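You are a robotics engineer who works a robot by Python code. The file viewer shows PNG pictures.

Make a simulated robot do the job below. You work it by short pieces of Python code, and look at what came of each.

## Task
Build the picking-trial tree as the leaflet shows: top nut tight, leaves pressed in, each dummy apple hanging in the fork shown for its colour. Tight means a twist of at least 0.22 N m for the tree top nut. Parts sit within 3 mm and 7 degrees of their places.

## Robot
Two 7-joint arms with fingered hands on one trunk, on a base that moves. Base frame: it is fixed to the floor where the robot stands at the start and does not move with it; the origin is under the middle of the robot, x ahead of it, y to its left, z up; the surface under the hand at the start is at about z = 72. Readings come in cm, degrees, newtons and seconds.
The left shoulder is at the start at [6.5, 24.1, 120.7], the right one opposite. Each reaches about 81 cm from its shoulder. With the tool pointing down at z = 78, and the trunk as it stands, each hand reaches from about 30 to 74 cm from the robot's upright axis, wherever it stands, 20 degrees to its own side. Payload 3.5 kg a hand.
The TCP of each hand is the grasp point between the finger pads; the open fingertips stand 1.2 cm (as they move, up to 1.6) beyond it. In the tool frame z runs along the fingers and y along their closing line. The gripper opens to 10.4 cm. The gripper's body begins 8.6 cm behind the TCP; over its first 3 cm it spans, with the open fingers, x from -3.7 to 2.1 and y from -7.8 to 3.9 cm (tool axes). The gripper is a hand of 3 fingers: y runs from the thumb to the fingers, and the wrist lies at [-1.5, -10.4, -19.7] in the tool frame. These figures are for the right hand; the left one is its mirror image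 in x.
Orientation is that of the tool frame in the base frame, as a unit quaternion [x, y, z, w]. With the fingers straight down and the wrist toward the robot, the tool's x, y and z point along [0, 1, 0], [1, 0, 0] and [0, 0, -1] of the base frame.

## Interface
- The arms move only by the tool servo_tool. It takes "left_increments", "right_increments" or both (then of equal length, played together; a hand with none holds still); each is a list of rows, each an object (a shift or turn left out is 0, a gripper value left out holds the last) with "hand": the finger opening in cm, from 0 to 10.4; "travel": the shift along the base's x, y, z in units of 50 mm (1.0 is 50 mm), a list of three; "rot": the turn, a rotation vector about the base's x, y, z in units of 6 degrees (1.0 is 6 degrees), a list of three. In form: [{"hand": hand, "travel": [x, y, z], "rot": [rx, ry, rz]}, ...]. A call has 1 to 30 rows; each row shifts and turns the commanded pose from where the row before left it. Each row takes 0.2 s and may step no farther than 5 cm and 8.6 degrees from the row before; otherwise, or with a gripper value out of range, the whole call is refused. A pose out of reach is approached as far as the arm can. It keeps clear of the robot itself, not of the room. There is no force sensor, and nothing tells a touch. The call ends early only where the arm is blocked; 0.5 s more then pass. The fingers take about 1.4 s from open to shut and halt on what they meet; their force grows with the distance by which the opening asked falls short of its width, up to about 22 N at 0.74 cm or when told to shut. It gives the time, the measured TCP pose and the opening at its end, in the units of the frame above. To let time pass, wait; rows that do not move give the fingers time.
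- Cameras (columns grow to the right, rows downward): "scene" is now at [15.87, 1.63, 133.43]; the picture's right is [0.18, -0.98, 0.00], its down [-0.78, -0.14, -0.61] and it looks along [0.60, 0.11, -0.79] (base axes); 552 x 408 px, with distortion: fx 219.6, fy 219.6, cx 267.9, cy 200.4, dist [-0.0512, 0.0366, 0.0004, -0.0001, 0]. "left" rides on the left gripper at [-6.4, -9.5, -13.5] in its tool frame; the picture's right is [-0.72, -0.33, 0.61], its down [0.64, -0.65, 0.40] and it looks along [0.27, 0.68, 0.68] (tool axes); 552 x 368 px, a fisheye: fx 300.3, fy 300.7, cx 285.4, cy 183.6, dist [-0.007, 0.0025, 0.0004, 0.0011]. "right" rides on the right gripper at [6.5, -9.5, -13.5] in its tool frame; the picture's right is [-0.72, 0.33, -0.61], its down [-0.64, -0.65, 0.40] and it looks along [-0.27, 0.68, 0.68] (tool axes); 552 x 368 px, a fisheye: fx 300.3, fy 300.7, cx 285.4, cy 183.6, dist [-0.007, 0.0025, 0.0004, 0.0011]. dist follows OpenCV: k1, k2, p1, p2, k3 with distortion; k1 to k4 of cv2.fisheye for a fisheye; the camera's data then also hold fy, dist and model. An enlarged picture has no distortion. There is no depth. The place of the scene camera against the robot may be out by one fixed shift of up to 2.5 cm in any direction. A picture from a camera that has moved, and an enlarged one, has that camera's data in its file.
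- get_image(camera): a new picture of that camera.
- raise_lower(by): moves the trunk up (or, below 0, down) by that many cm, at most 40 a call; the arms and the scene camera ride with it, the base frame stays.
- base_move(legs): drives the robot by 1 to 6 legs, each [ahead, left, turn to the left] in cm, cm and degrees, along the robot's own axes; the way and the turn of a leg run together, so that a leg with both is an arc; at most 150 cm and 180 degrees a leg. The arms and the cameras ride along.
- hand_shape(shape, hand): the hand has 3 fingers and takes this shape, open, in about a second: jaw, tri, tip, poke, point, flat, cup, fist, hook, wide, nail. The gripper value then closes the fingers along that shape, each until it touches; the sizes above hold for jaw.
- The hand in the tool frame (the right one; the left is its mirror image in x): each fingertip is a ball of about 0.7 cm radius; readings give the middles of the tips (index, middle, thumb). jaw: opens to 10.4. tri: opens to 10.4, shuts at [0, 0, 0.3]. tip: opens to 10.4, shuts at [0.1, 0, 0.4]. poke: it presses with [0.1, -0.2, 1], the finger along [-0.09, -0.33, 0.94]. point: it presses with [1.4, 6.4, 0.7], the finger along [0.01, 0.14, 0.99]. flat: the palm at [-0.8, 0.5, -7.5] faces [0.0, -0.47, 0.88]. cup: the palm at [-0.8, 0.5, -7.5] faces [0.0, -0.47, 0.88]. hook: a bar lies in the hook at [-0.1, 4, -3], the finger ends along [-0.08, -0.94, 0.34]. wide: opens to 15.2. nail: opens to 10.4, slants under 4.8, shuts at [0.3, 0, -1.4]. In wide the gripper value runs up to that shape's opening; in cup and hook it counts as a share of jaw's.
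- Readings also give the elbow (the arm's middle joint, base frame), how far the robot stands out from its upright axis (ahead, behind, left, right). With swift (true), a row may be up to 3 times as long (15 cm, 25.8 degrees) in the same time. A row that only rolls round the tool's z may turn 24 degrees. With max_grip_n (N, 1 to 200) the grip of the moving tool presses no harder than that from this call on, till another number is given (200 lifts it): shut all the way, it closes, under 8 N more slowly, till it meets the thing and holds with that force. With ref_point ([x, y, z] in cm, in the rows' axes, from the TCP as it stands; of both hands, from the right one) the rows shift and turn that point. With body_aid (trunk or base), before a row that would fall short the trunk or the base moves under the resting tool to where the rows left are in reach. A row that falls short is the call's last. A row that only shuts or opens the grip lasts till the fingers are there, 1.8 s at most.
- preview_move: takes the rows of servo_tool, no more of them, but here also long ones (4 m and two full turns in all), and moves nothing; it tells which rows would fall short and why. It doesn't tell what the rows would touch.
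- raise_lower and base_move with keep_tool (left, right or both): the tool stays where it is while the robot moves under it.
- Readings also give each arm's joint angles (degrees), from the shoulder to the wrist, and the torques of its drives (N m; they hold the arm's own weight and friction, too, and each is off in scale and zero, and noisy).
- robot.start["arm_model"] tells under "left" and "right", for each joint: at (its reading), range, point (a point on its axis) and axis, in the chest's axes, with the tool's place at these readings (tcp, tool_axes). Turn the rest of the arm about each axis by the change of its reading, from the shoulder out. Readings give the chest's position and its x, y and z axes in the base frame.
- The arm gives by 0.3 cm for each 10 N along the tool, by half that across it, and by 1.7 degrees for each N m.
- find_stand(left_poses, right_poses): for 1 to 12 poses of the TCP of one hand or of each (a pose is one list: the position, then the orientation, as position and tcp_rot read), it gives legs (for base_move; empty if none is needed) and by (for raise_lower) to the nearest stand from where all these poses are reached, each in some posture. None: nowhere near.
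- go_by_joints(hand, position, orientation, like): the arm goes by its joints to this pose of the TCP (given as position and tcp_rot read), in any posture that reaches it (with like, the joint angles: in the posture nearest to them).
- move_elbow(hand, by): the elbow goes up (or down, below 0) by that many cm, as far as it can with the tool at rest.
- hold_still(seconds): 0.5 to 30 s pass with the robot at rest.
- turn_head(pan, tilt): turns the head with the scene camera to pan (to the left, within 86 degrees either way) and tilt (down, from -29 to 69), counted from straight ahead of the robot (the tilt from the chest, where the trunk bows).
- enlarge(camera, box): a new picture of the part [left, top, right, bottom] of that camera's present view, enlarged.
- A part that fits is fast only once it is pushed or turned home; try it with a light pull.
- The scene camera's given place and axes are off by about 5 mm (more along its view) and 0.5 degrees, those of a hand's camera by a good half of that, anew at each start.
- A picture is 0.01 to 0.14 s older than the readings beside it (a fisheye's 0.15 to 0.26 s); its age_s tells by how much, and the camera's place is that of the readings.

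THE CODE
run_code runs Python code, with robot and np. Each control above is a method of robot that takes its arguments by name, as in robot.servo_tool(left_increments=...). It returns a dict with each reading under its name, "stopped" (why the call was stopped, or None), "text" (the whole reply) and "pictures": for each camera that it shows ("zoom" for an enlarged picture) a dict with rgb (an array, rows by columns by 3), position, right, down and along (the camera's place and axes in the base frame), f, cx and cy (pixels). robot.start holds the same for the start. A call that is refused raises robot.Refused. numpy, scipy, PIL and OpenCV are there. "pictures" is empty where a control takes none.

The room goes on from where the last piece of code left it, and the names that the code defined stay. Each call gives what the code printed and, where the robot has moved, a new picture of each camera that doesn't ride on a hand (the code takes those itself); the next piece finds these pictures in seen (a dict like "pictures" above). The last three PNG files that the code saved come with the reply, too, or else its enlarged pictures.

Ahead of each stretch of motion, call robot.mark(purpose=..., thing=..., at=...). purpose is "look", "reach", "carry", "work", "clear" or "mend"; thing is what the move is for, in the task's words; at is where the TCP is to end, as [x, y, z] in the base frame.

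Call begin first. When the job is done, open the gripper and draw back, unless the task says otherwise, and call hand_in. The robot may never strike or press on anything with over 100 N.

Request:
begin()

```text
The code runs in /workdir/runs/start0.
t: 0.0
left_position: [35.71, 36.61, 100.78]
left_tcp_rot: [0.707, 0.707, 0.0, 0.0]
left_finger_gap: 10.36
left_shape: jaw
left_fingertips: [[-0.61, 5.76, 0.28], [1.03, 5.91, 0.41], [-0.02, -5.86, 0.18]]
left_joint angles: [-0.4, 49.9, 29.9, 143.8, 56.7, -100.0, 25.7]
left_joint torques: [4.06, 7.73, 3.53, 1.8, -0.24, 0.57, 0.03]
left_elbow: [6.68, 47.91, 102.24]
right_position: [47.38, -0.45, 101.76]
right_tcp_rot: [0.707, 0.707, 0.0, 0.0]
right_finger_gap: 10.34
right_shape: jaw
right_fingertips: [[0.59, 5.74, 0.3], [-1.08, 5.87, 0.42], [0.02, -5.86, 0.13]]
right_joint angles: [80.8, 13.8, -71.9, 111.1, -139.1, 106.5, -99.0]
right_joint torques: [13.5, -0.61, 6.13, 1.63, -0.64, -0.03, 0.08]
right_elbow: [35.22, -28.72, 113.49]
trunk travel left (down, up): [-30.4, 45.0]
robot x, y, heading: [-0.01, 0.2, 0.0]
stands out: [54.9, 24.0, 55.7, 34.8]
chest position: [4.43, -0.11, 120.97]
chest axes: [[0.9922, 0.0, -0.1243], [0.0, 1.0, 0.0], [0.1243, 0.0, 0.9922]]
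head pan, tilt: [10.2, 52.2]
at 0 s; pictures: scene
```

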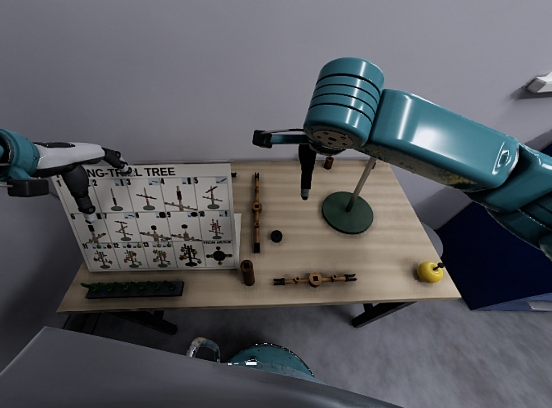

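```python
from PIL import Image
import cv2, json
print(robot.start.keys())
print(robot.start['arm_model'])
def save(p,name,scale=1):
    im=Image.fromarray(np.asarray(p['rgb']).astype(np.uint8))
    if scale!=1: im=im.resize((int(im.width*scale),int(im.height*scale)),Image.LANCZOS)
    im.save(name)
r=robot.enlarge(camera='scene',box=[50,155,250,285])
print(r['text']); p=r['pictures']['zoom']; print({k:v for k,v in p.items() if k!='rgb'}, p['rgb'].shape)
save(p,'a.png')
r=robot.get_image(camera='left'); print(r['text']); save(r['pictures']['left'],'l.png',2)
r=robot.get_image(camera='right'); save(r['pictures']['right'],'r.png',2)
print({k:v for k,v in r['pictures']['right'].items() if k!='rgb'})
```

```text
dict_keys(['stopped', 'text', 't', 'left_position', 'left_tcp_rot', 'left_finger_gap', 'left_shape', 'left_fingertips', 'left_joint angles', 'left_joint torques', 'left_elbow', 'right_position', 'right_tcp_rot', 'right_finger_gap', 'right_shape', 'right_fingertips', 'right_joint angles', 'right_joint torques', 'right_elbow', 'trunk travel left (down, up)', 'robot x, y, heading', 'stands out', 'chest position', 'chest axes', 'head pan, tilt', 'pictures', 'arm_model'])
{'left': {'at': [-0.37, 49.91, 29.94, 143.81, 56.67, -99.96, 25.74], 'range': [[-66.0, 170.0], [-23.0, 147.0], [-147.0, 147.0], [2.0, 144.0], [-164.0, 164.0], [-115.0, 115.0], [-172.0, 172.0]], 'point': [[2.0, 17.35, 0.0], [2.0, 24.05, 0.0], [1.96, 30.97, -5.83], [4.37, 48.05, -18.34], [10.98, 46.28, -11.95], [20.76, 38.19, 2.09], [24.58, 38.18, -1.86]], 'axis': [[0.0, -1.0, 0.0], [1.0, 0.0, -0.0065], [0.0042, -0.765, 0.644], [0.4948, -0.5581, -0.6661], [-0.5164, 0.4276, -0.7419], [-0.3121, -0.9008, -0.3019], [-0.6961, 0.0005, 0.7179]], 'slides': [False, False, False, False, False, False, False], 'tcp':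 [33.56, 36.66, -16.19], 'tool_axes': [[0.0004, 1.0, -0.0004], [0.9923, -0.0003, 0.1239], [0.1239, -0.0004, -0.9923]]}, 'right': {'at': [80.83, 13.84, -71.93, 111.13, -139.12, 106.47, -98.97], 'range': [[-66.0, 170.0], [-23.0, 147.0], [-147.0, 147.0], [2.0, 144.0], [-164.0, 164.0], [-115.0, 115.0], [-172.0, 172.0]], 'point': [[2.0, -17.35, 0.0], [2.0, -24.05, 0.0], [10.67, -26.22, -1.4], [31.7, -28.62, -3.89], [33.75, -19.86, -1.28], [32.05, -1.93, 4.54], [35.88, -1.93, 0.59]], 'axis': [[0.0, -1.0, 0.0], [-0.1593, 0.0, -0.9872], [0.9586, -0.2393, -0.1547], [0.0782, -0.3012, 0.9503], [-0.09, 0.9472, 0.3076], [-0.7089, 0.1561, -0.6878], [0.6964, -0.0001, -0.7177]], 'slides': [False, False, False, False, False, False, False], 'tcp': [44.86, -0.42, -13.73], 'tool_axes': [[0.0002, 1.0, 0.0001], [0.9923, -0.0002, 0.1242], [0.1242, 0.0001, -0.9923]]}}
2.72 times; it has an f, cx and cy of its own
{'position': array([ 15.87,   1.63, 133.43]), 'right': array([ 0.1769, -0.9842,  0.    ]), 'down': array([-0.7781, -0.1399, -0.6124]), 'along': array([ 0.6027,  0.1083, -0.7906]), 'f': 596.9, 'cx': 600.5, 'cy': 151.3, 'age_s': 0.05} (411, 552, 3)
taken
{'position': array([ 37.83,   6.02, 115.35]), 'right': array([ 0.3264, -0.719 ,  0.6136]), 'down': array([-0.6529, -0.641 , -0.4037]), 'along': array([ 0.6835, -0.2689, -0.6787]), 'f': 300.3, 'cx': 285.4, 'cy': 183.6, 'fy': 300.7, 'dist': array([-0.007 ,  0.0025,  0.0004,  0.0011]), 'model': 'fisheye', 'age_s': 0.216}
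at 0 s; pictures: a.png, l.png, r.png
```

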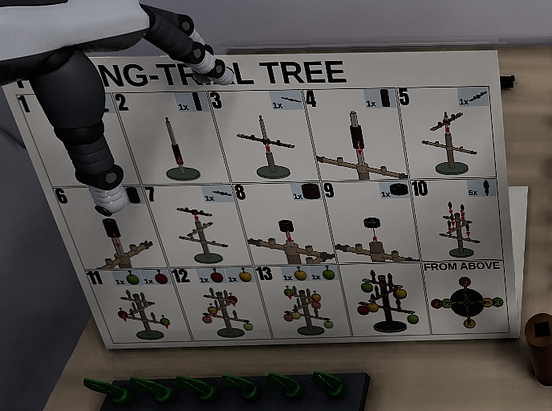

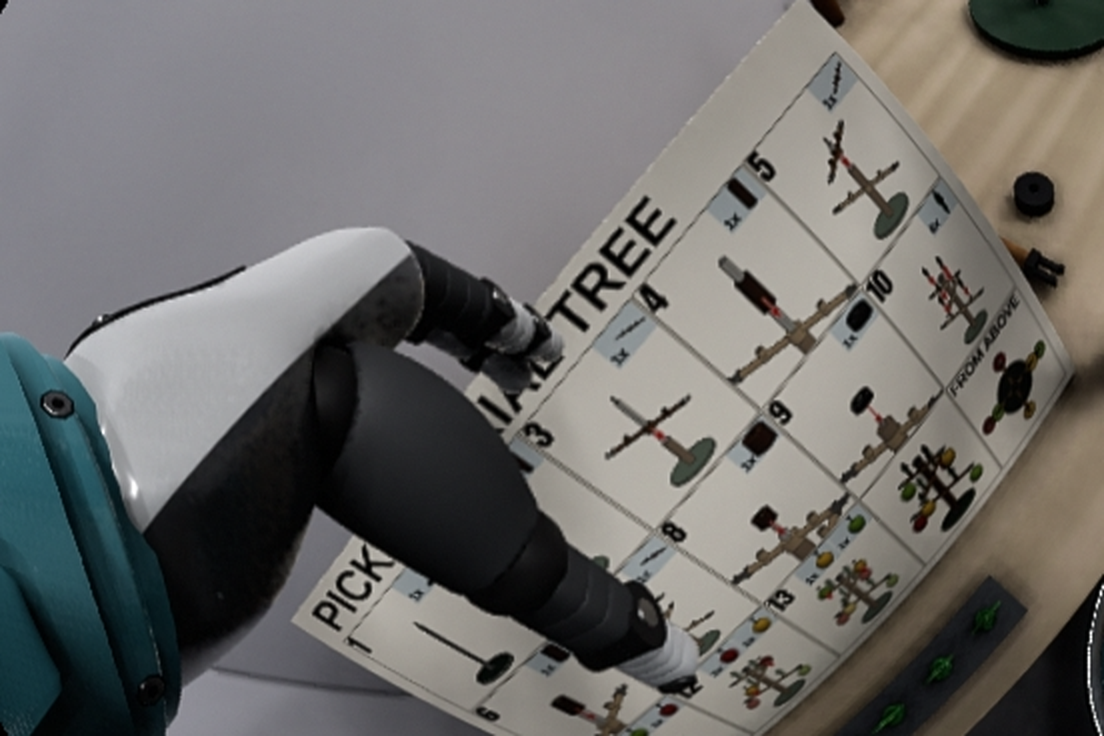

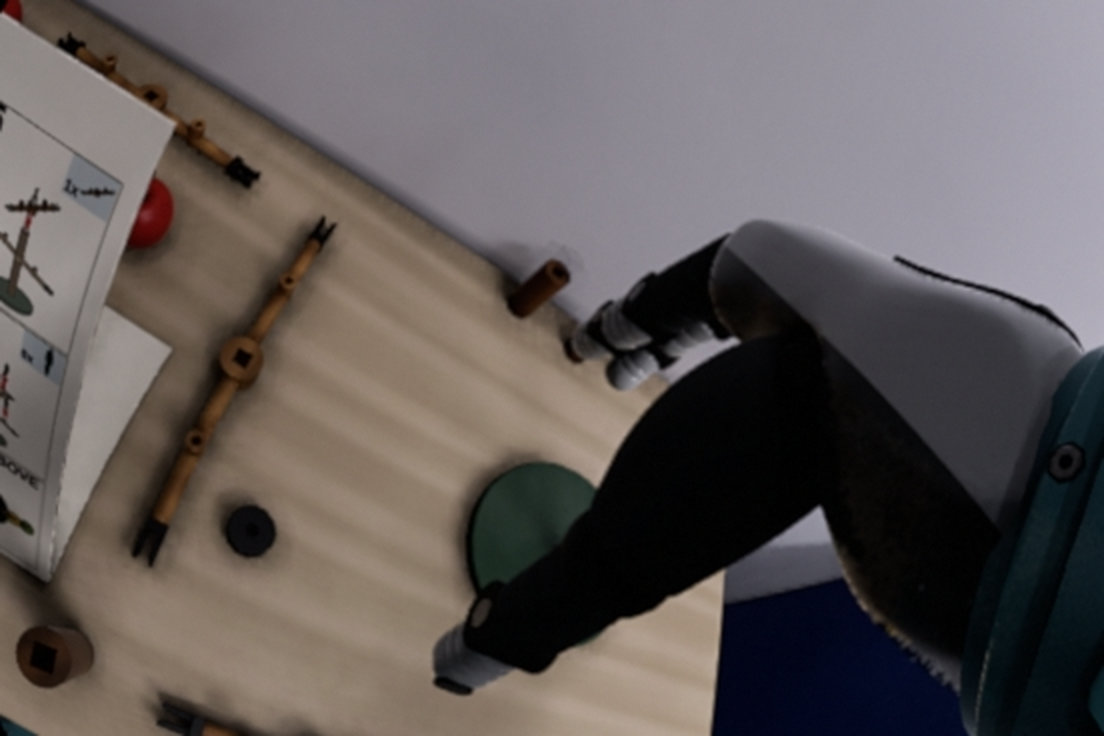

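```python
def zoom(cam,box,name=None,scale=2):
    r=robot.enlarge(camera=cam,box=[float(b) for b in box]); p=r['pictures']['zoom']
    if name: save(p,name,scale)
    return p
zoom('scene',[60,175,152,243],'a.png')
zoom('scene',[145,172,237,240],'b.png')
zoom('scene',[145,208,237,276],'c.png')
```

```text
at 0 s; pictures: a.png, b.png, c.png
```

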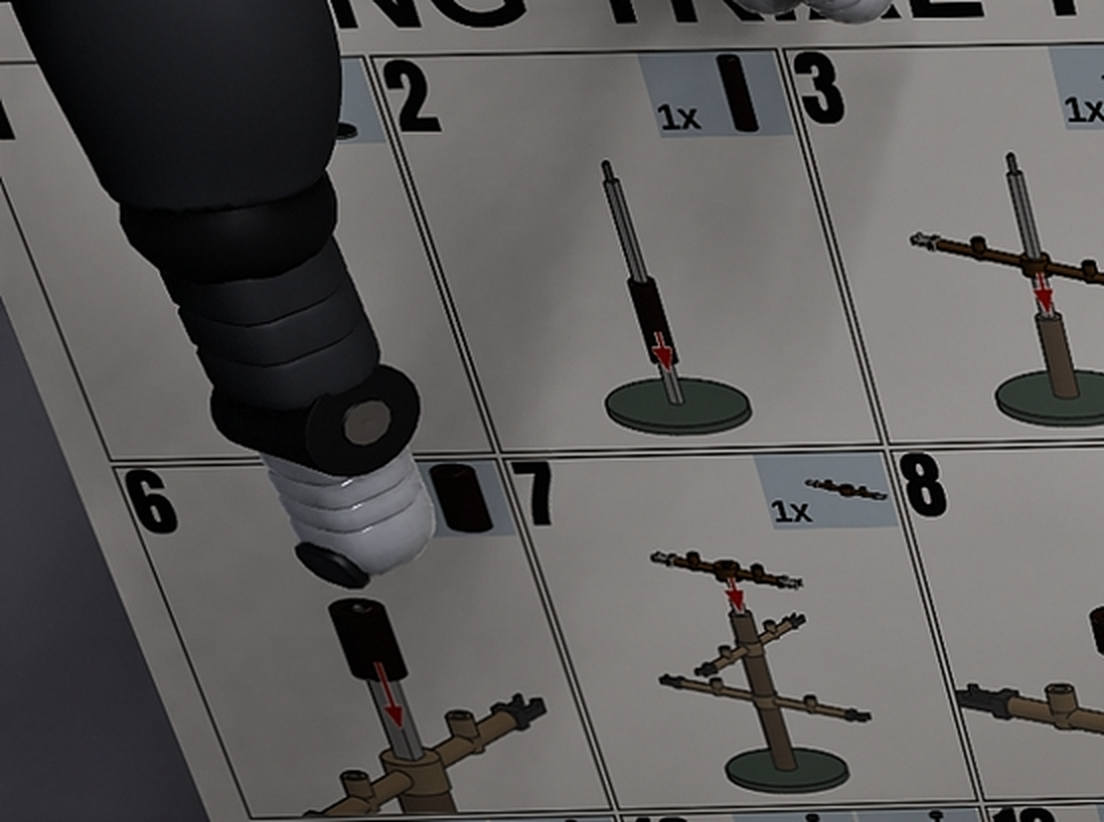

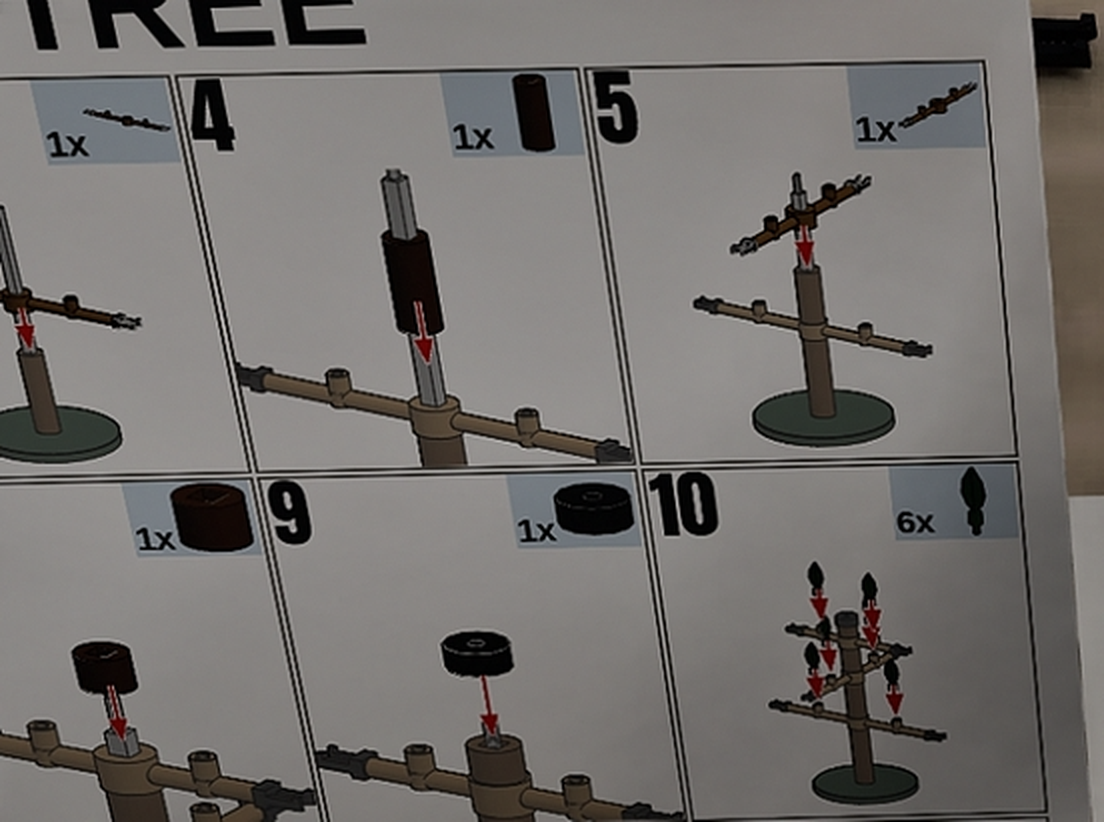

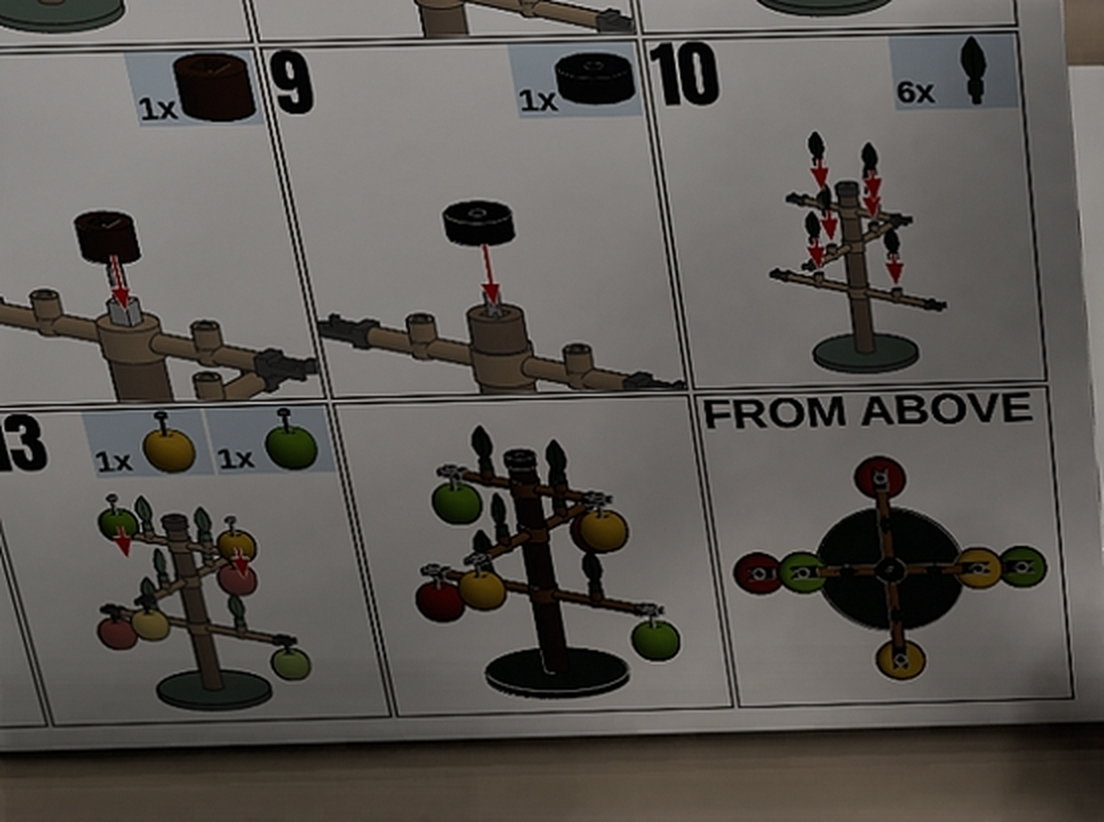

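```python
zoom('scene',[78,225,170,293],'a.png')
zoom('scene',[230,140,400,266],'b.png')
zoom('scene',[230,220,370,323],'c.png')
```

```text
at 0 s; pictures: a.png, b.png, c.png
```

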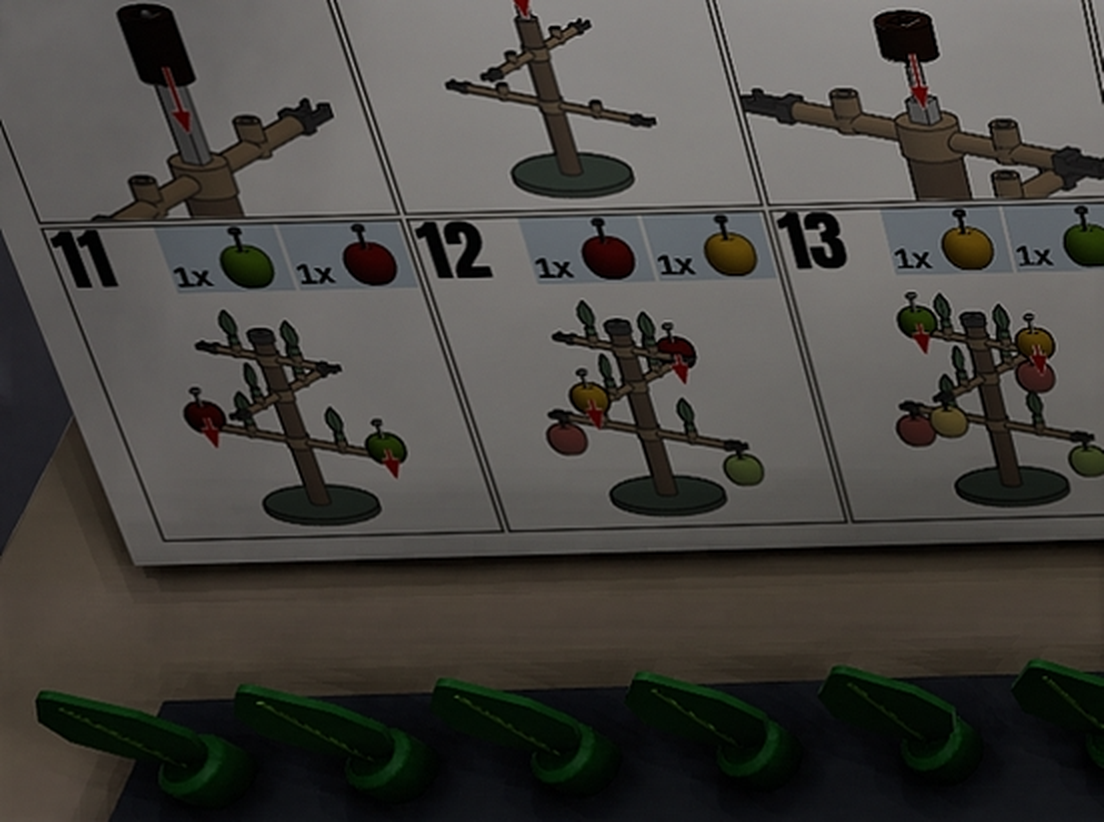

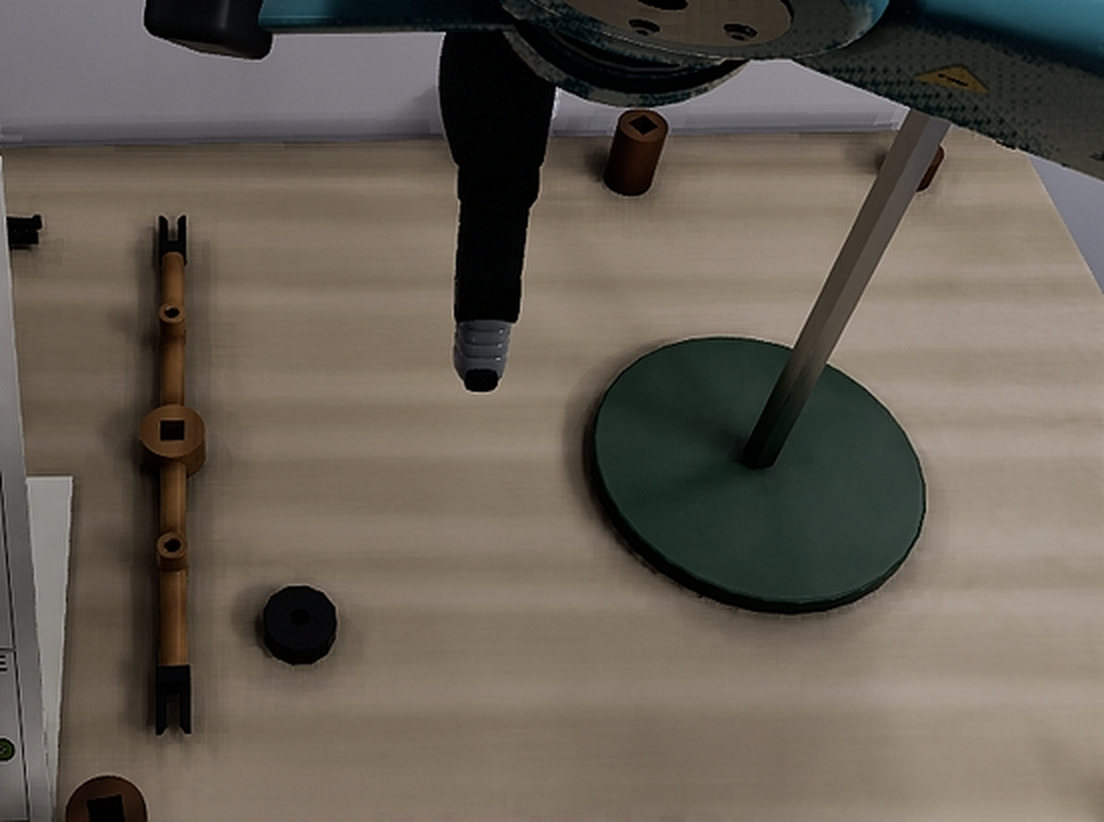

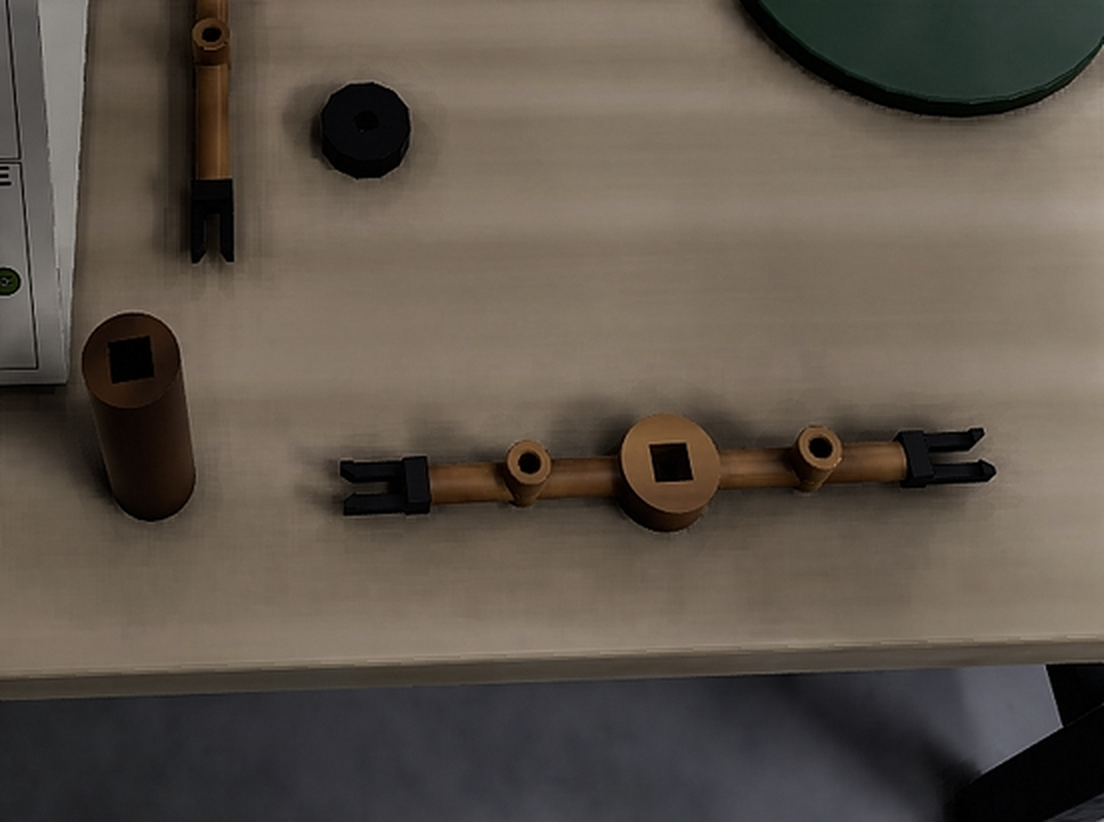

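```python
from scipy.spatial.transform import Rotation as Rot
from scipy.optimize import least_squares
from PIL import ImageDraw
np.set_printoptions(precision=2,suppress=True,linewidth=160)
A=np.array
print({k:v for k,v in robot.start['pictures']['scene'].items() if k!='rgb'})
def camR(p):
    M=np.stack([p['right'],p['down'],p['along']],1)
    U,_,Vt=np.linalg.svd(M); return U@Vt
def Kof(p): return A([[p['f'],0,p['cx']],[0,p.get('fy',p['f']),p['cy']],[0,0,1.]])
def und(p,u,v):
    pt=A([[[u,v]]],float)
    if p.get('model')=='fisheye': x=cv2.fisheye.undistortPoints(pt,Kof(p),A(p['dist'],float))[0,0]
    elif p.get('dist') is not None: x=cv2.undistortPointsIter(pt,Kof(p),A(p['dist'],float),None,None,(3,50,1e-9))[0,0]
    else: x=A([(u-p['cx'])/p['f'],(v-p['cy'])/p.get('fy',p['f'])])
    d=A([x[0],x[1],1.]); return d/np.linalg.norm(d)
def ray(p,u,v): return A(p['position'],float),camR(p)@und(p,u,v)
def onz(p,u,v,z):
    o,d=ray(p,u,v); return o+d*(z-o[2])/d[2]
def proj(p,X):
    X=np.atleast_2d(A(X,float)); c=(X-p['position'])@camR(p)
    if p.get('model')=='fisheye':
        r=np.hypot(c[:,0],c[:,1]); th=np.arctan2(r,c[:,2]); k=p['dist']
        td=th*(1+k[0]*th**2+k[1]*th**4+k[2]*th**6+k[3]*th**8); s=td/np.maximum(r,1e-9)
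        return np.stack([p['f']*c[:,0]*s+p['cx'],p['fy']*c[:,1]*s+p['cy']],1)
    if p.get('dist') is not None:
        return cv2.projectPoints(c,np.zeros(3),np.zeros(3),Kof(p),A(p['dist'],float))[0][:,0]
    return np.stack([p['f']*c[:,0]/c[:,2]+p['cx'],p['f']*c[:,1]/c[:,2]+p['cy']],1)
def tri(rays):
    M=np.zeros((3,3));b=np.zeros(3)
    for o,d in rays:
        P=np.eye(3)-np.outer(d,d);M+=P;b+=P@o
    X=np.linalg.solve(M,b)
    return X,[float(np.linalg.norm((np.eye(3)-np.outer(d,d))@(X-o))) for o,d in rays]
S0=robot.get_image(camera='scene')['pictures']['scene']
R0=robot.get_image(camera='right')['pictures']['right']
L0=robot.get_image(camera='left')['pictures']['left']
for n,(u,v,z) in dict(base=(347.5,211,73.2),nut=(276,235,73.5),longhub=(257,206,74),shorthub=(314,278,74),sleeveL=(249,283,72),sleeveB=(329,167,72),yellow=(430,272,74.5),leafrack0=(86,298,73),leafrack1=(181,295,73),leafl_bl=(90,272,72),leafl_br=(236,269,72),tFL=(57,311,72),tFR=(461,296,72),tBR=(389,158,72),tBm=(240,160,72)).items():
    print(n,onz(S0,u,v,z))
for n,(u,v,z) in dict(nut=(125,265,73.5),longhub=(120.5,179,74),sleeveB=(260,153,72),far_hub=(76,48,74),red=(72,106,74.5),red2=(2,6,74.5)).items():
    print('R',n,onz(R0,u,v,z))
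save(S0,'a.png',2.5)
zoom('scene',[370,200,490,290],'b.png')
zoom('right',[0,0,184,123],'c.png')
```

```text
{'position': array([ 15.87,   1.63, 133.43]), 'right': array([ 0.18, -0.98,  0.  ]), 'down': array([-0.78, -0.14, -0.61]), 'along': array([ 0.6 ,  0.11, -0.79]), 'f': 219.6, 'cx': 267.9, 'cy': 200.4, 'fy': 219.6, 'dist': array([-0.05,  0.04,  0.  , -0.  ,  0.  ]), 'model': 'radial', 'age_s': 0.05}
base [ 62.09 -17.28  73.2 ]
nut [48.73  5.   73.5 ]
longhub [58.19 12.95 74.  ]
shorthub [37.27 -7.19 74.  ]
sleeveL [33.46 10.08 72.  ]
sleeveB [ 83.84 -11.2   72.  ]
yellow [ 44.19 -38.57  74.5 ]
leafrack0 [21.69 51.1  73.  ]
leafrack1 [26.85 26.87 73.  ]
leafl_bl [28.17 55.62 72.  ]
leafl_br [36.65 14.64 72.  ]
tFL [17.91 56.87 72.  ]
tFR [ 40.03 -46.54  72.  ]
tBR [ 94.11 -36.35  72.  ]
tBm [81.48 25.15 72.  ]
R nut [47.86  5.02 73.5 ]
R longhub [57.34 13.24 74.  ]
R sleeveB [83.26 -2.91 72.  ]
R far_hub [69.61 38.07 74.  ]
R red [60.37 27.61 74.5 ]
R red2 [63.72 58.31 74.5 ]
at 0 s; pictures: a.png, b.png, c.png
```

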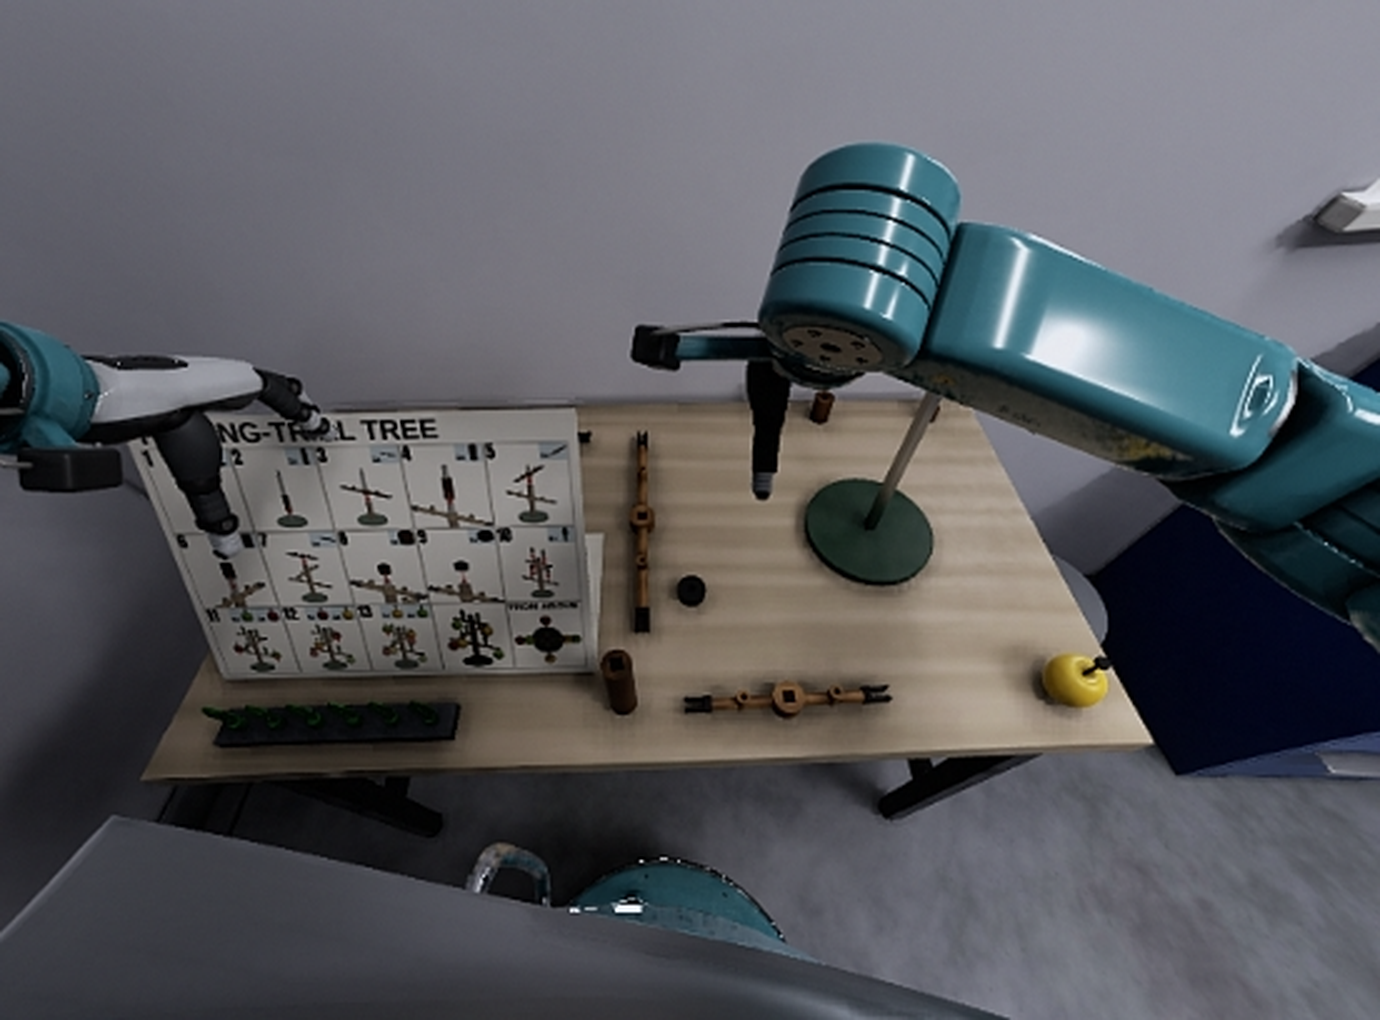

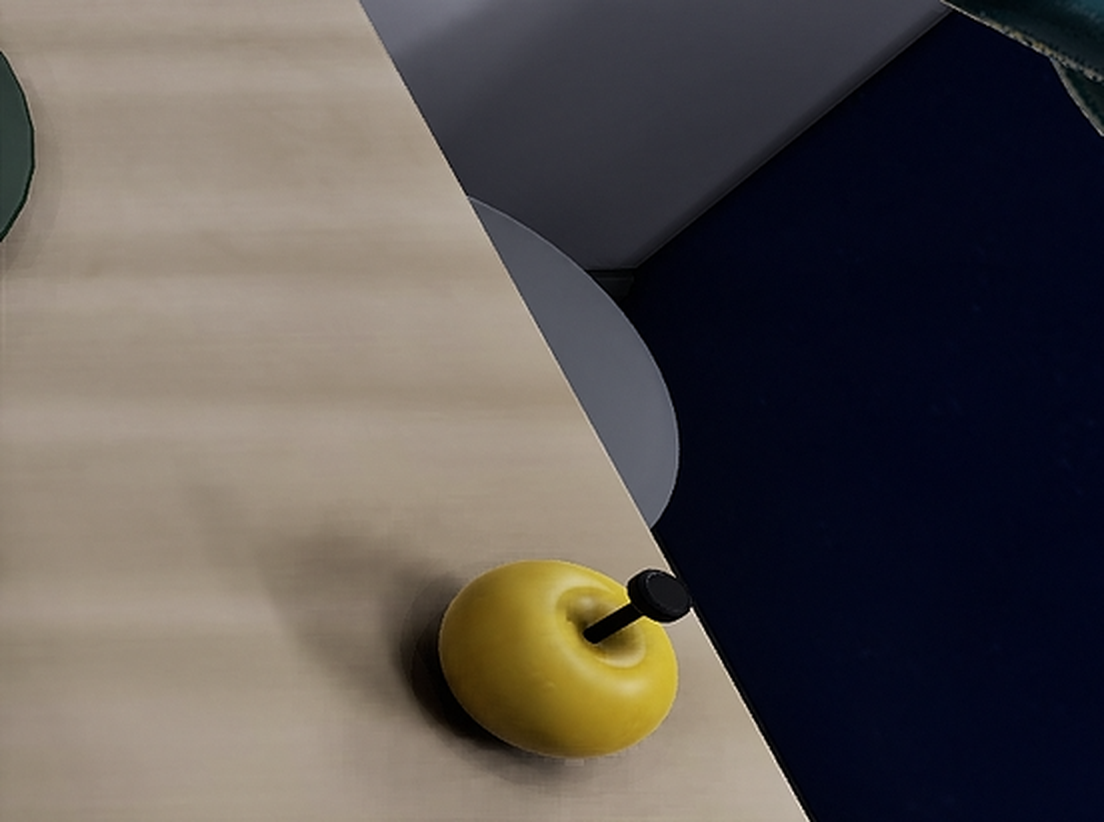

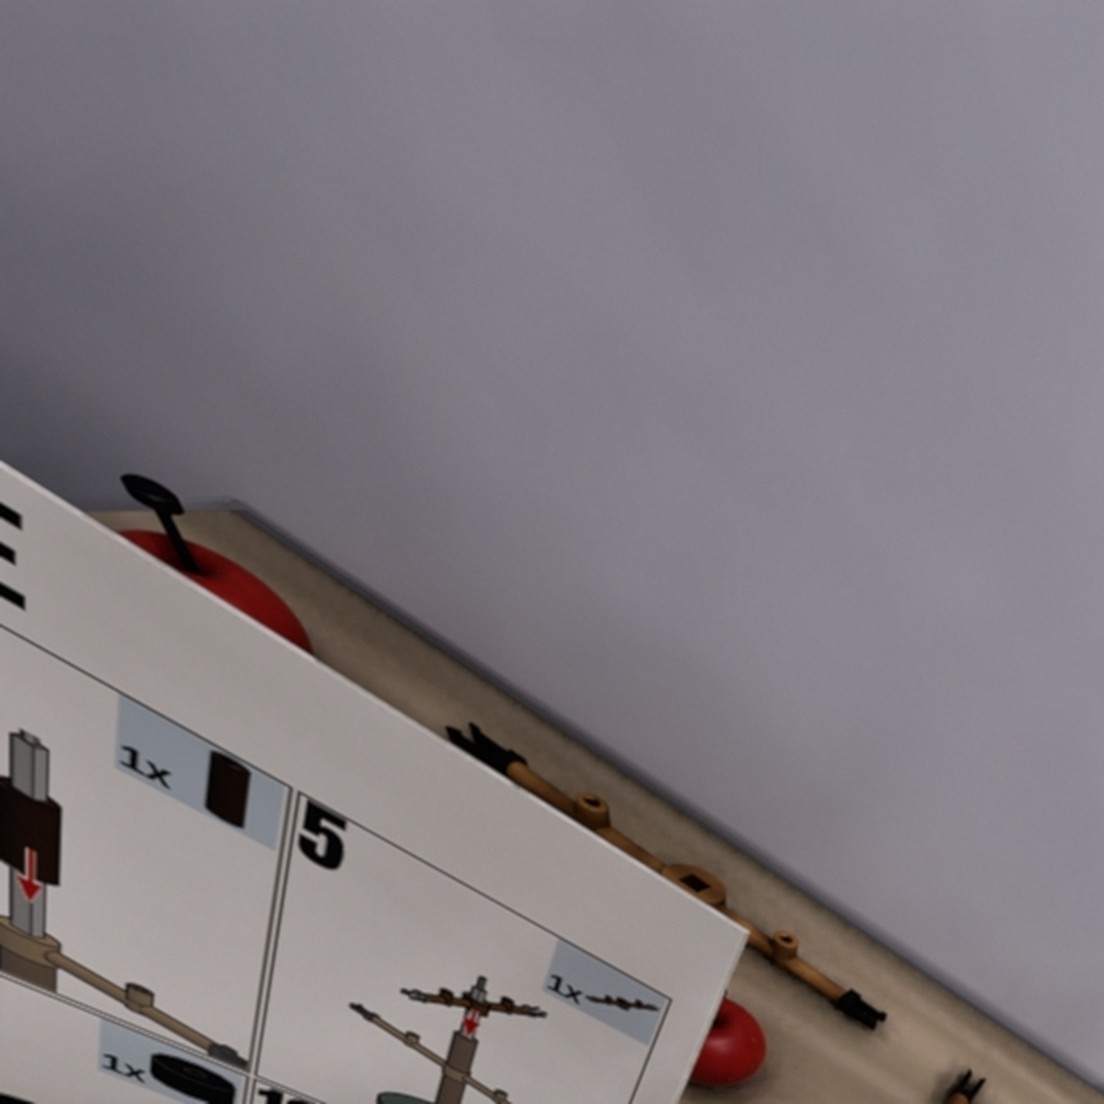

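```python
import time
PICS={}
def zat(cam,X,half=None,name=None,full=None):
    """max zoom picture centred on world point X"""
    if full is None: full=robot.get_image(camera=cam)['pictures'][cam]
    full=corr(full,cam)
    u,v=proj(full,X)[0]; W=552;H=408 if cam=='scene' else 368
    hw=half or 46; hh=hw*H/W
    u=np.clip(u,hw,W-hw); v=np.clip(v,hh,H-hh)
    p=robot.enlarge(camera=cam,box=[float(u-hw),float(v-hh),float(u+hw),float(v+hh)])['pictures']['zoom']
    p['cam']=cam
    if name: PICS[name]=p
    return p
CAL={c:np.zeros(6) for c in('scene','left','right')}
def corr(p,cam=None,cal=None):
    if p.get('corr'): return p
    cam=cam or p['cam']; c=(cal or CAL)[cam]
    q=dict(p); q['corr']=True; q['cam']=cam
    return q
def tile(items,name,cols=None,scale=1.5,gain=1.0):
    ims=[]
    for it in items:
        im=it if isinstance(it,Image.Image) else Image.fromarray(np.asarray(it['rgb']).astype(np.uint8))
        if not isinstance(it,Image.Image):
            if gain!=1: im=Image.fromarray((255*(np.asarray(im)/255.)**(1/gain)).astype(np.uint8))
            im=im.resize((int(im.width*scale),int(im.height*scale)),Image.LANCZOS)
        ims.append(im)
    cols=cols or len(ims); w=max(i.width for i in ims);h=max(i.height for i in ims)
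    out=Image.new('RGB',(w*cols,h*((len(ims)+cols-1)//cols)))
    for k,i in enumerate(ims): out.paste(i,((k%cols)*w,(k//cols)*h))
    out.save(name)
a=zat('scene',[33.5,10,77],name='s_slL');b=zat('right',[33,10,79],name='r_slL')
c=zat('scene',[53,9,74],name='s_hub');d=zat('right',[53,9,74],half=60,name='r_hub')
for p in(a,b,c,d): print({k:v for k,v in p.items() if k!='rgb'},p['rgb'].shape)
tile([a,b],'a.png',gain=1.5);tile([c,d],'b.png',gain=1.5)
```

```text
{'position': array([ 15.87,   1.63, 133.43]), 'right': array([ 0.18, -0.98,  0.  ]), 'down': array([-0.78, -0.14, -0.61]), 'along': array([ 0.6 ,  0.11, -0.79]), 'f': 1299.8, 'cx': 395.3, 'cy': -252.0, 'age_s': 0.05, 'cam': 'scene'} (411, 552, 3)
{'position': array([ 37.83,   6.02, 115.35]), 'right': array([ 0.33, -0.72,  0.61]), 'down': array([-0.65, -0.64, -0.4 ]), 'along': array([ 0.68, -0.27, -0.68]), 'f': 332.1, 'cx': 712.0, 'cy': -160.5, 'age_s': 0.216, 'cam': 'right'} (552, 552, 3)
{'position': array([ 15.87,   1.63, 133.43]), 'right': array([ 0.18, -0.98,  0.  ]), 'down': array([-0.78, -0.14, -0.61]), 'along': array([ 0.6 ,  0.11, -0.79]), 'f': 1310.4, 'cx': 288.5, 'cy': 84.0, 'age_s': 0.05, 'cam': 'scene'} (411, 552, 3)
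{'position': array([ 37.83,   6.02, 115.35]), 'right': array([ 0.33, -0.72,  0.61]), 'down': array([-0.65, -0.64, -0.4 ]), 'along': array([ 0.68, -0.27, -0.68]), 'f': 941.7, 'cx': 882.1, 'cy': 136.5, 'age_s': 0.216, 'cam': 'right'} (552, 552, 3)
at 0 s; pictures: a.png, b.png
```

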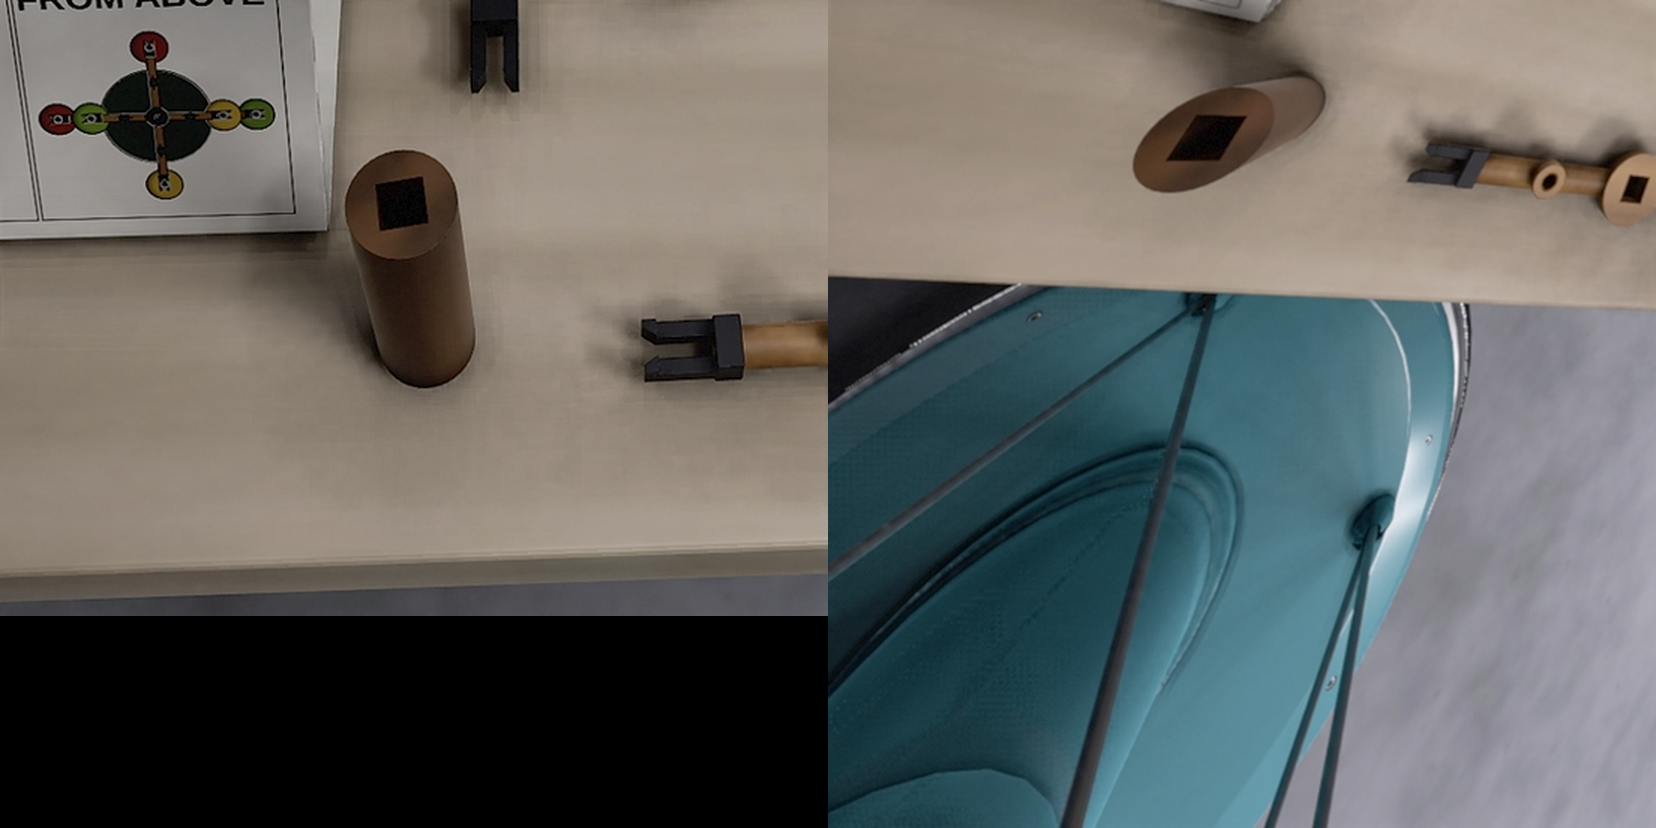

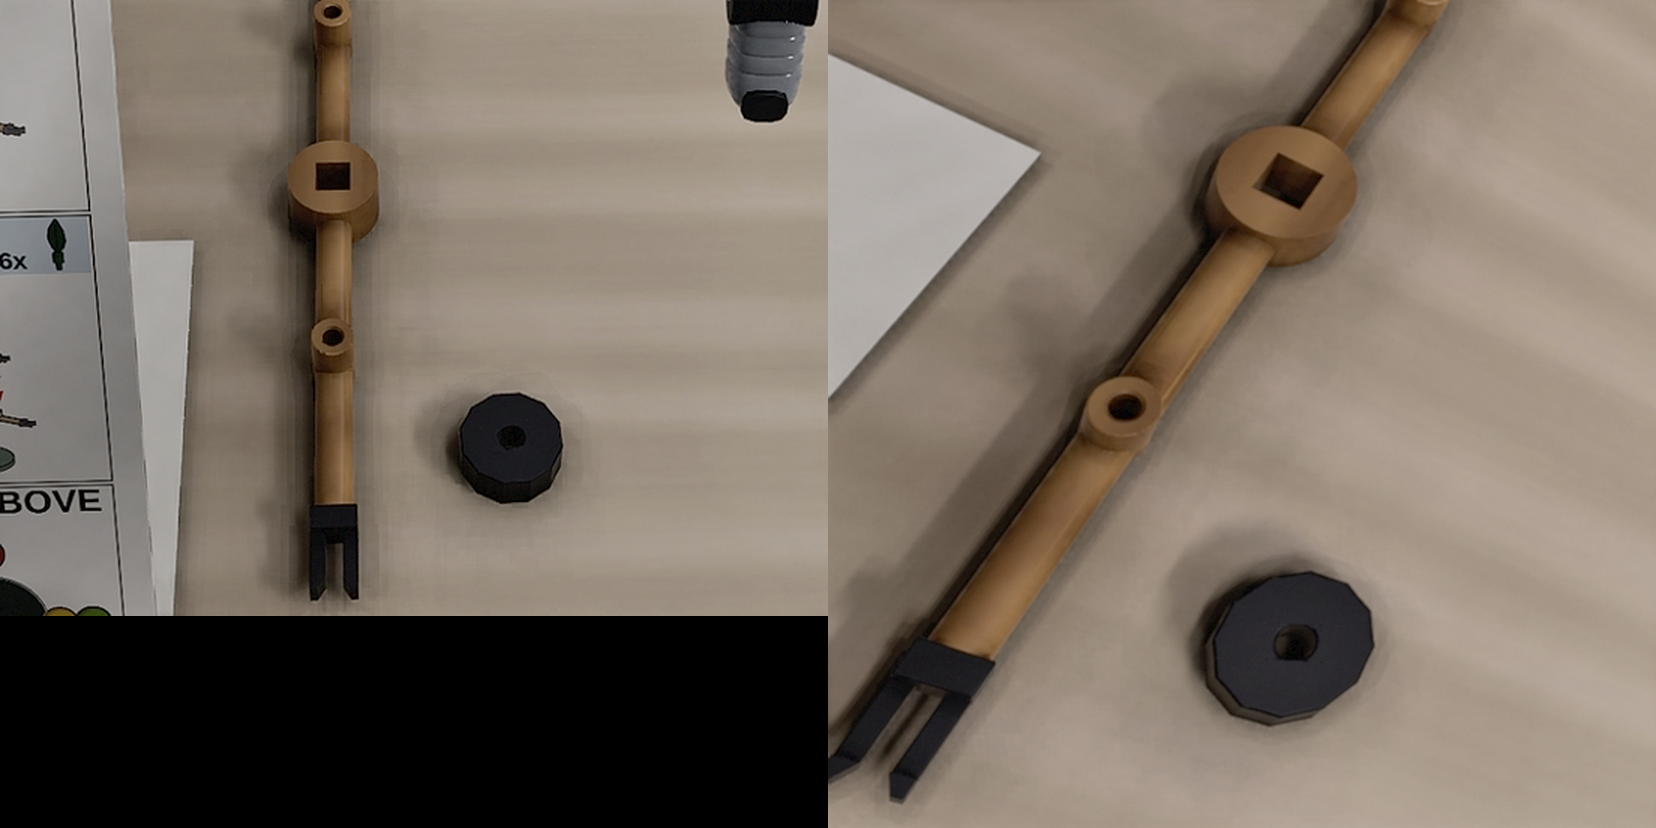

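```python
CAL={'scene':np.zeros(9),'left':np.zeros(6),'right':np.zeros(6)}
HEAD=[0.0]
def corr(p,cam=None,cal=None):
    if 'nom' in p: p=p['nom']
    cam=cam or p['cam']; c=(cal or CAL)[cam]
    R=camR(p); q=dict(p); q['cam']=cam; q['nom']=p; p['cam']=cam
    pos=A(p['position'],float)+R@c[3:6]
    if cam=='scene': pos=pos+Rot.from_euler('z',p.get('heading',0.),degrees=True).apply(c[6:9])
    R2=R@Rot.from_rotvec(np.radians(c[:3])).as_matrix()
    q['position']=pos;q['right'],q['down'],q['along']=R2.T
    return q
OBS=[]   # (pic, point, u, v, sigma_px)
def ob(pic,pts,s=1.5,ox=0,oy=0,sig=1.0):
    for n,(u,v) in pts.items(): OBS.append((pic,n,(u-ox+.5)/s-.5,(v-oy+.5)/s-.5,sig))
ob('s_slL',dict(slTL=(376,182),slTR=(423,177),slBR=(428,224),slBL=(380,230),shF=(645,381),lfBR=(327,231)))
ob('r_slL',dict(slTL=(1197,115),slTR=(1246,116),slBR=(1221,160),slBL=(1166,160),shF=(1409,181),lfBR=(1260,21)),ox=828)
ob('s_hub',dict(hTL=(316,163),hTR=(350,162),hBR=(350,190),hBL=(316,190),sock=(333,337),nut=(512,437),foot=(194,240),fkR=(357,505),fkL=(311,505)))
ob('r_hub',dict(hTL=(1279,153),hTR=(1324,175),hBR=(1305,209),hBL=(1256,187),sock=(1126,406),nut=(1296,643),foot=(1042,153),fkR=(995,661),fkL=(920,637)),ox=828)
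PT={}
def BA(verbose=True,extra=None):
    global CAL
    names=sorted({o[1] for o in OBS if sum(1 for q in OBS if q[1]==o[1])>1})
    obs=[o for o in OBS if o[1] in names]
    pics=sorted({o[0] for o in obs})
    X0=[]
    for n in names: X0.append(tri([ray(corr(PICS[o[0]]),o[2],o[3]) for o in obs if o[1]==n])[0])
    sg=np.r_[[.4]*3,.4,.4,.7,1.2,1.2,1.2,[.25]*3,[.22]*3,[.25]*3,[.22]*3]
    def unpack(x): return {'scene':x[:9],'left':x[9:15],'right':x[15:21]},dict(zip(names,x[21:].reshape(-1,3)))
    def f(x,det=False):
        cal,P=unpack(x); r=[]; C={k:corr(PICS[k],cal=cal) for k in pics}
        for o in obs:
            c=C[o[0]]; d=np.linalg.norm(P[o[1]]-c['position'])
            s=np.hypot(o[4],c['f']*0.03/d)
            e=proj(c,P[o[1]])[0]-o[2:4]
            r+=list(e if det else e/s)
        if det: return A(r).reshape(-1,2)
        if extra: r+=list(extra(P,cal))
        return np.r_[r,x[:21]/sg]
    s=least_squares(f,np.r_[CAL['scene'],CAL['left'],CAL['right'],np.ravel(X0)],loss='soft_l1',f_scale=2)
    CAL,P=unpack(s.x); PT.update(P)
    cov=np.linalg.inv(s.jac.T@s.jac); sd=np.sqrt(np.diag(cov))
    if verbose:
        for k,(i,j) in dict(scene=(0,9),left=(9,15),right=(15,21)).items(): print(k,CAL[k],'+-',sd[i:j])
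        e=f(s.x,True); print('rms',np.sqrt((e**2).mean()))
        for o,ee in zip(obs,e):
            if np.hypot(*ee)>3: print('  big',o[0],o[1],ee)
    return P
P=BA()
for k,v in P.items(): print(k,v)
for a,b in(('slTL','slTR'),('slTR','slBR'),('hTL','hTR'),('hTR','hBR'),('fkL','fkR')): print(a,b,np.linalg.norm(P[a]-P[b]))
```

```text
scene [-0.1   0.13 -0.16 -0.04  0.02  0.03 -0.16  0.37 -0.18] +- [0.37 0.26 0.29 0.38 0.38 0.7  1.   0.5  0.88]
left [-0. -0.  0.  0.  0.  0.] +- [0.25 0.25 0.25 0.22 0.22 0.22]
right [ 0.03 -0.04  0.07  0.01  0.    0.  ] +- [0.23 0.23 0.23 0.22 0.22 0.22]
rms 0.28448798258884805
fkL [43.85 10.94 75.13]
fkR [44.17  9.53 75.  ]
foot [54.37 17.76 73.43]
hBL [56.26 13.48 75.05]
hBR [56.72 12.3  74.71]
hTL [57.33 13.72 75.22]
hTR [57.56 12.52 75.28]
lfBR [35.96 13.89 73.67]
nut [47.61  4.95 74.88]
shF [33.08  3.4  74.29]
slBL [32.62 10.46 84.28]
slBR [33.03  9.3  84.18]
slTL [33.78 10.85 84.43]
slTR [34.16  9.72 84.34]
sock [49.57 11.42 76.19]
slTL slTR 1.187339497414711
slTR slBR 1.2204208847248796
hTL hTR 1.2288509710159912
hTR hBR 1.0377930735818792
fkL fkR 1.4575466695522417
at 0 s; pictures: none, as the robot has not moved
```

```python
a=zat('left',[46,8,75],name='l_nut');b=zat('left',[42,17,92],name='l_top')
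c=zat('scene',[46,17,93],name='s_top');d=zat('right',[46,17,93],name='r_top',half=60)
tile([a,b],'a.png',gain=1.5);tile([c,d],'b.png',gain=1.5)
e=zat('left',[27,33,75],name='l_leaf',half=60);f=zat('scene',[26,35,75],name='s_leaf')
tile([e,f],'c.png',gain=1.8)
```

```text
at 0 s; pictures: a.png, b.png, c.png
```

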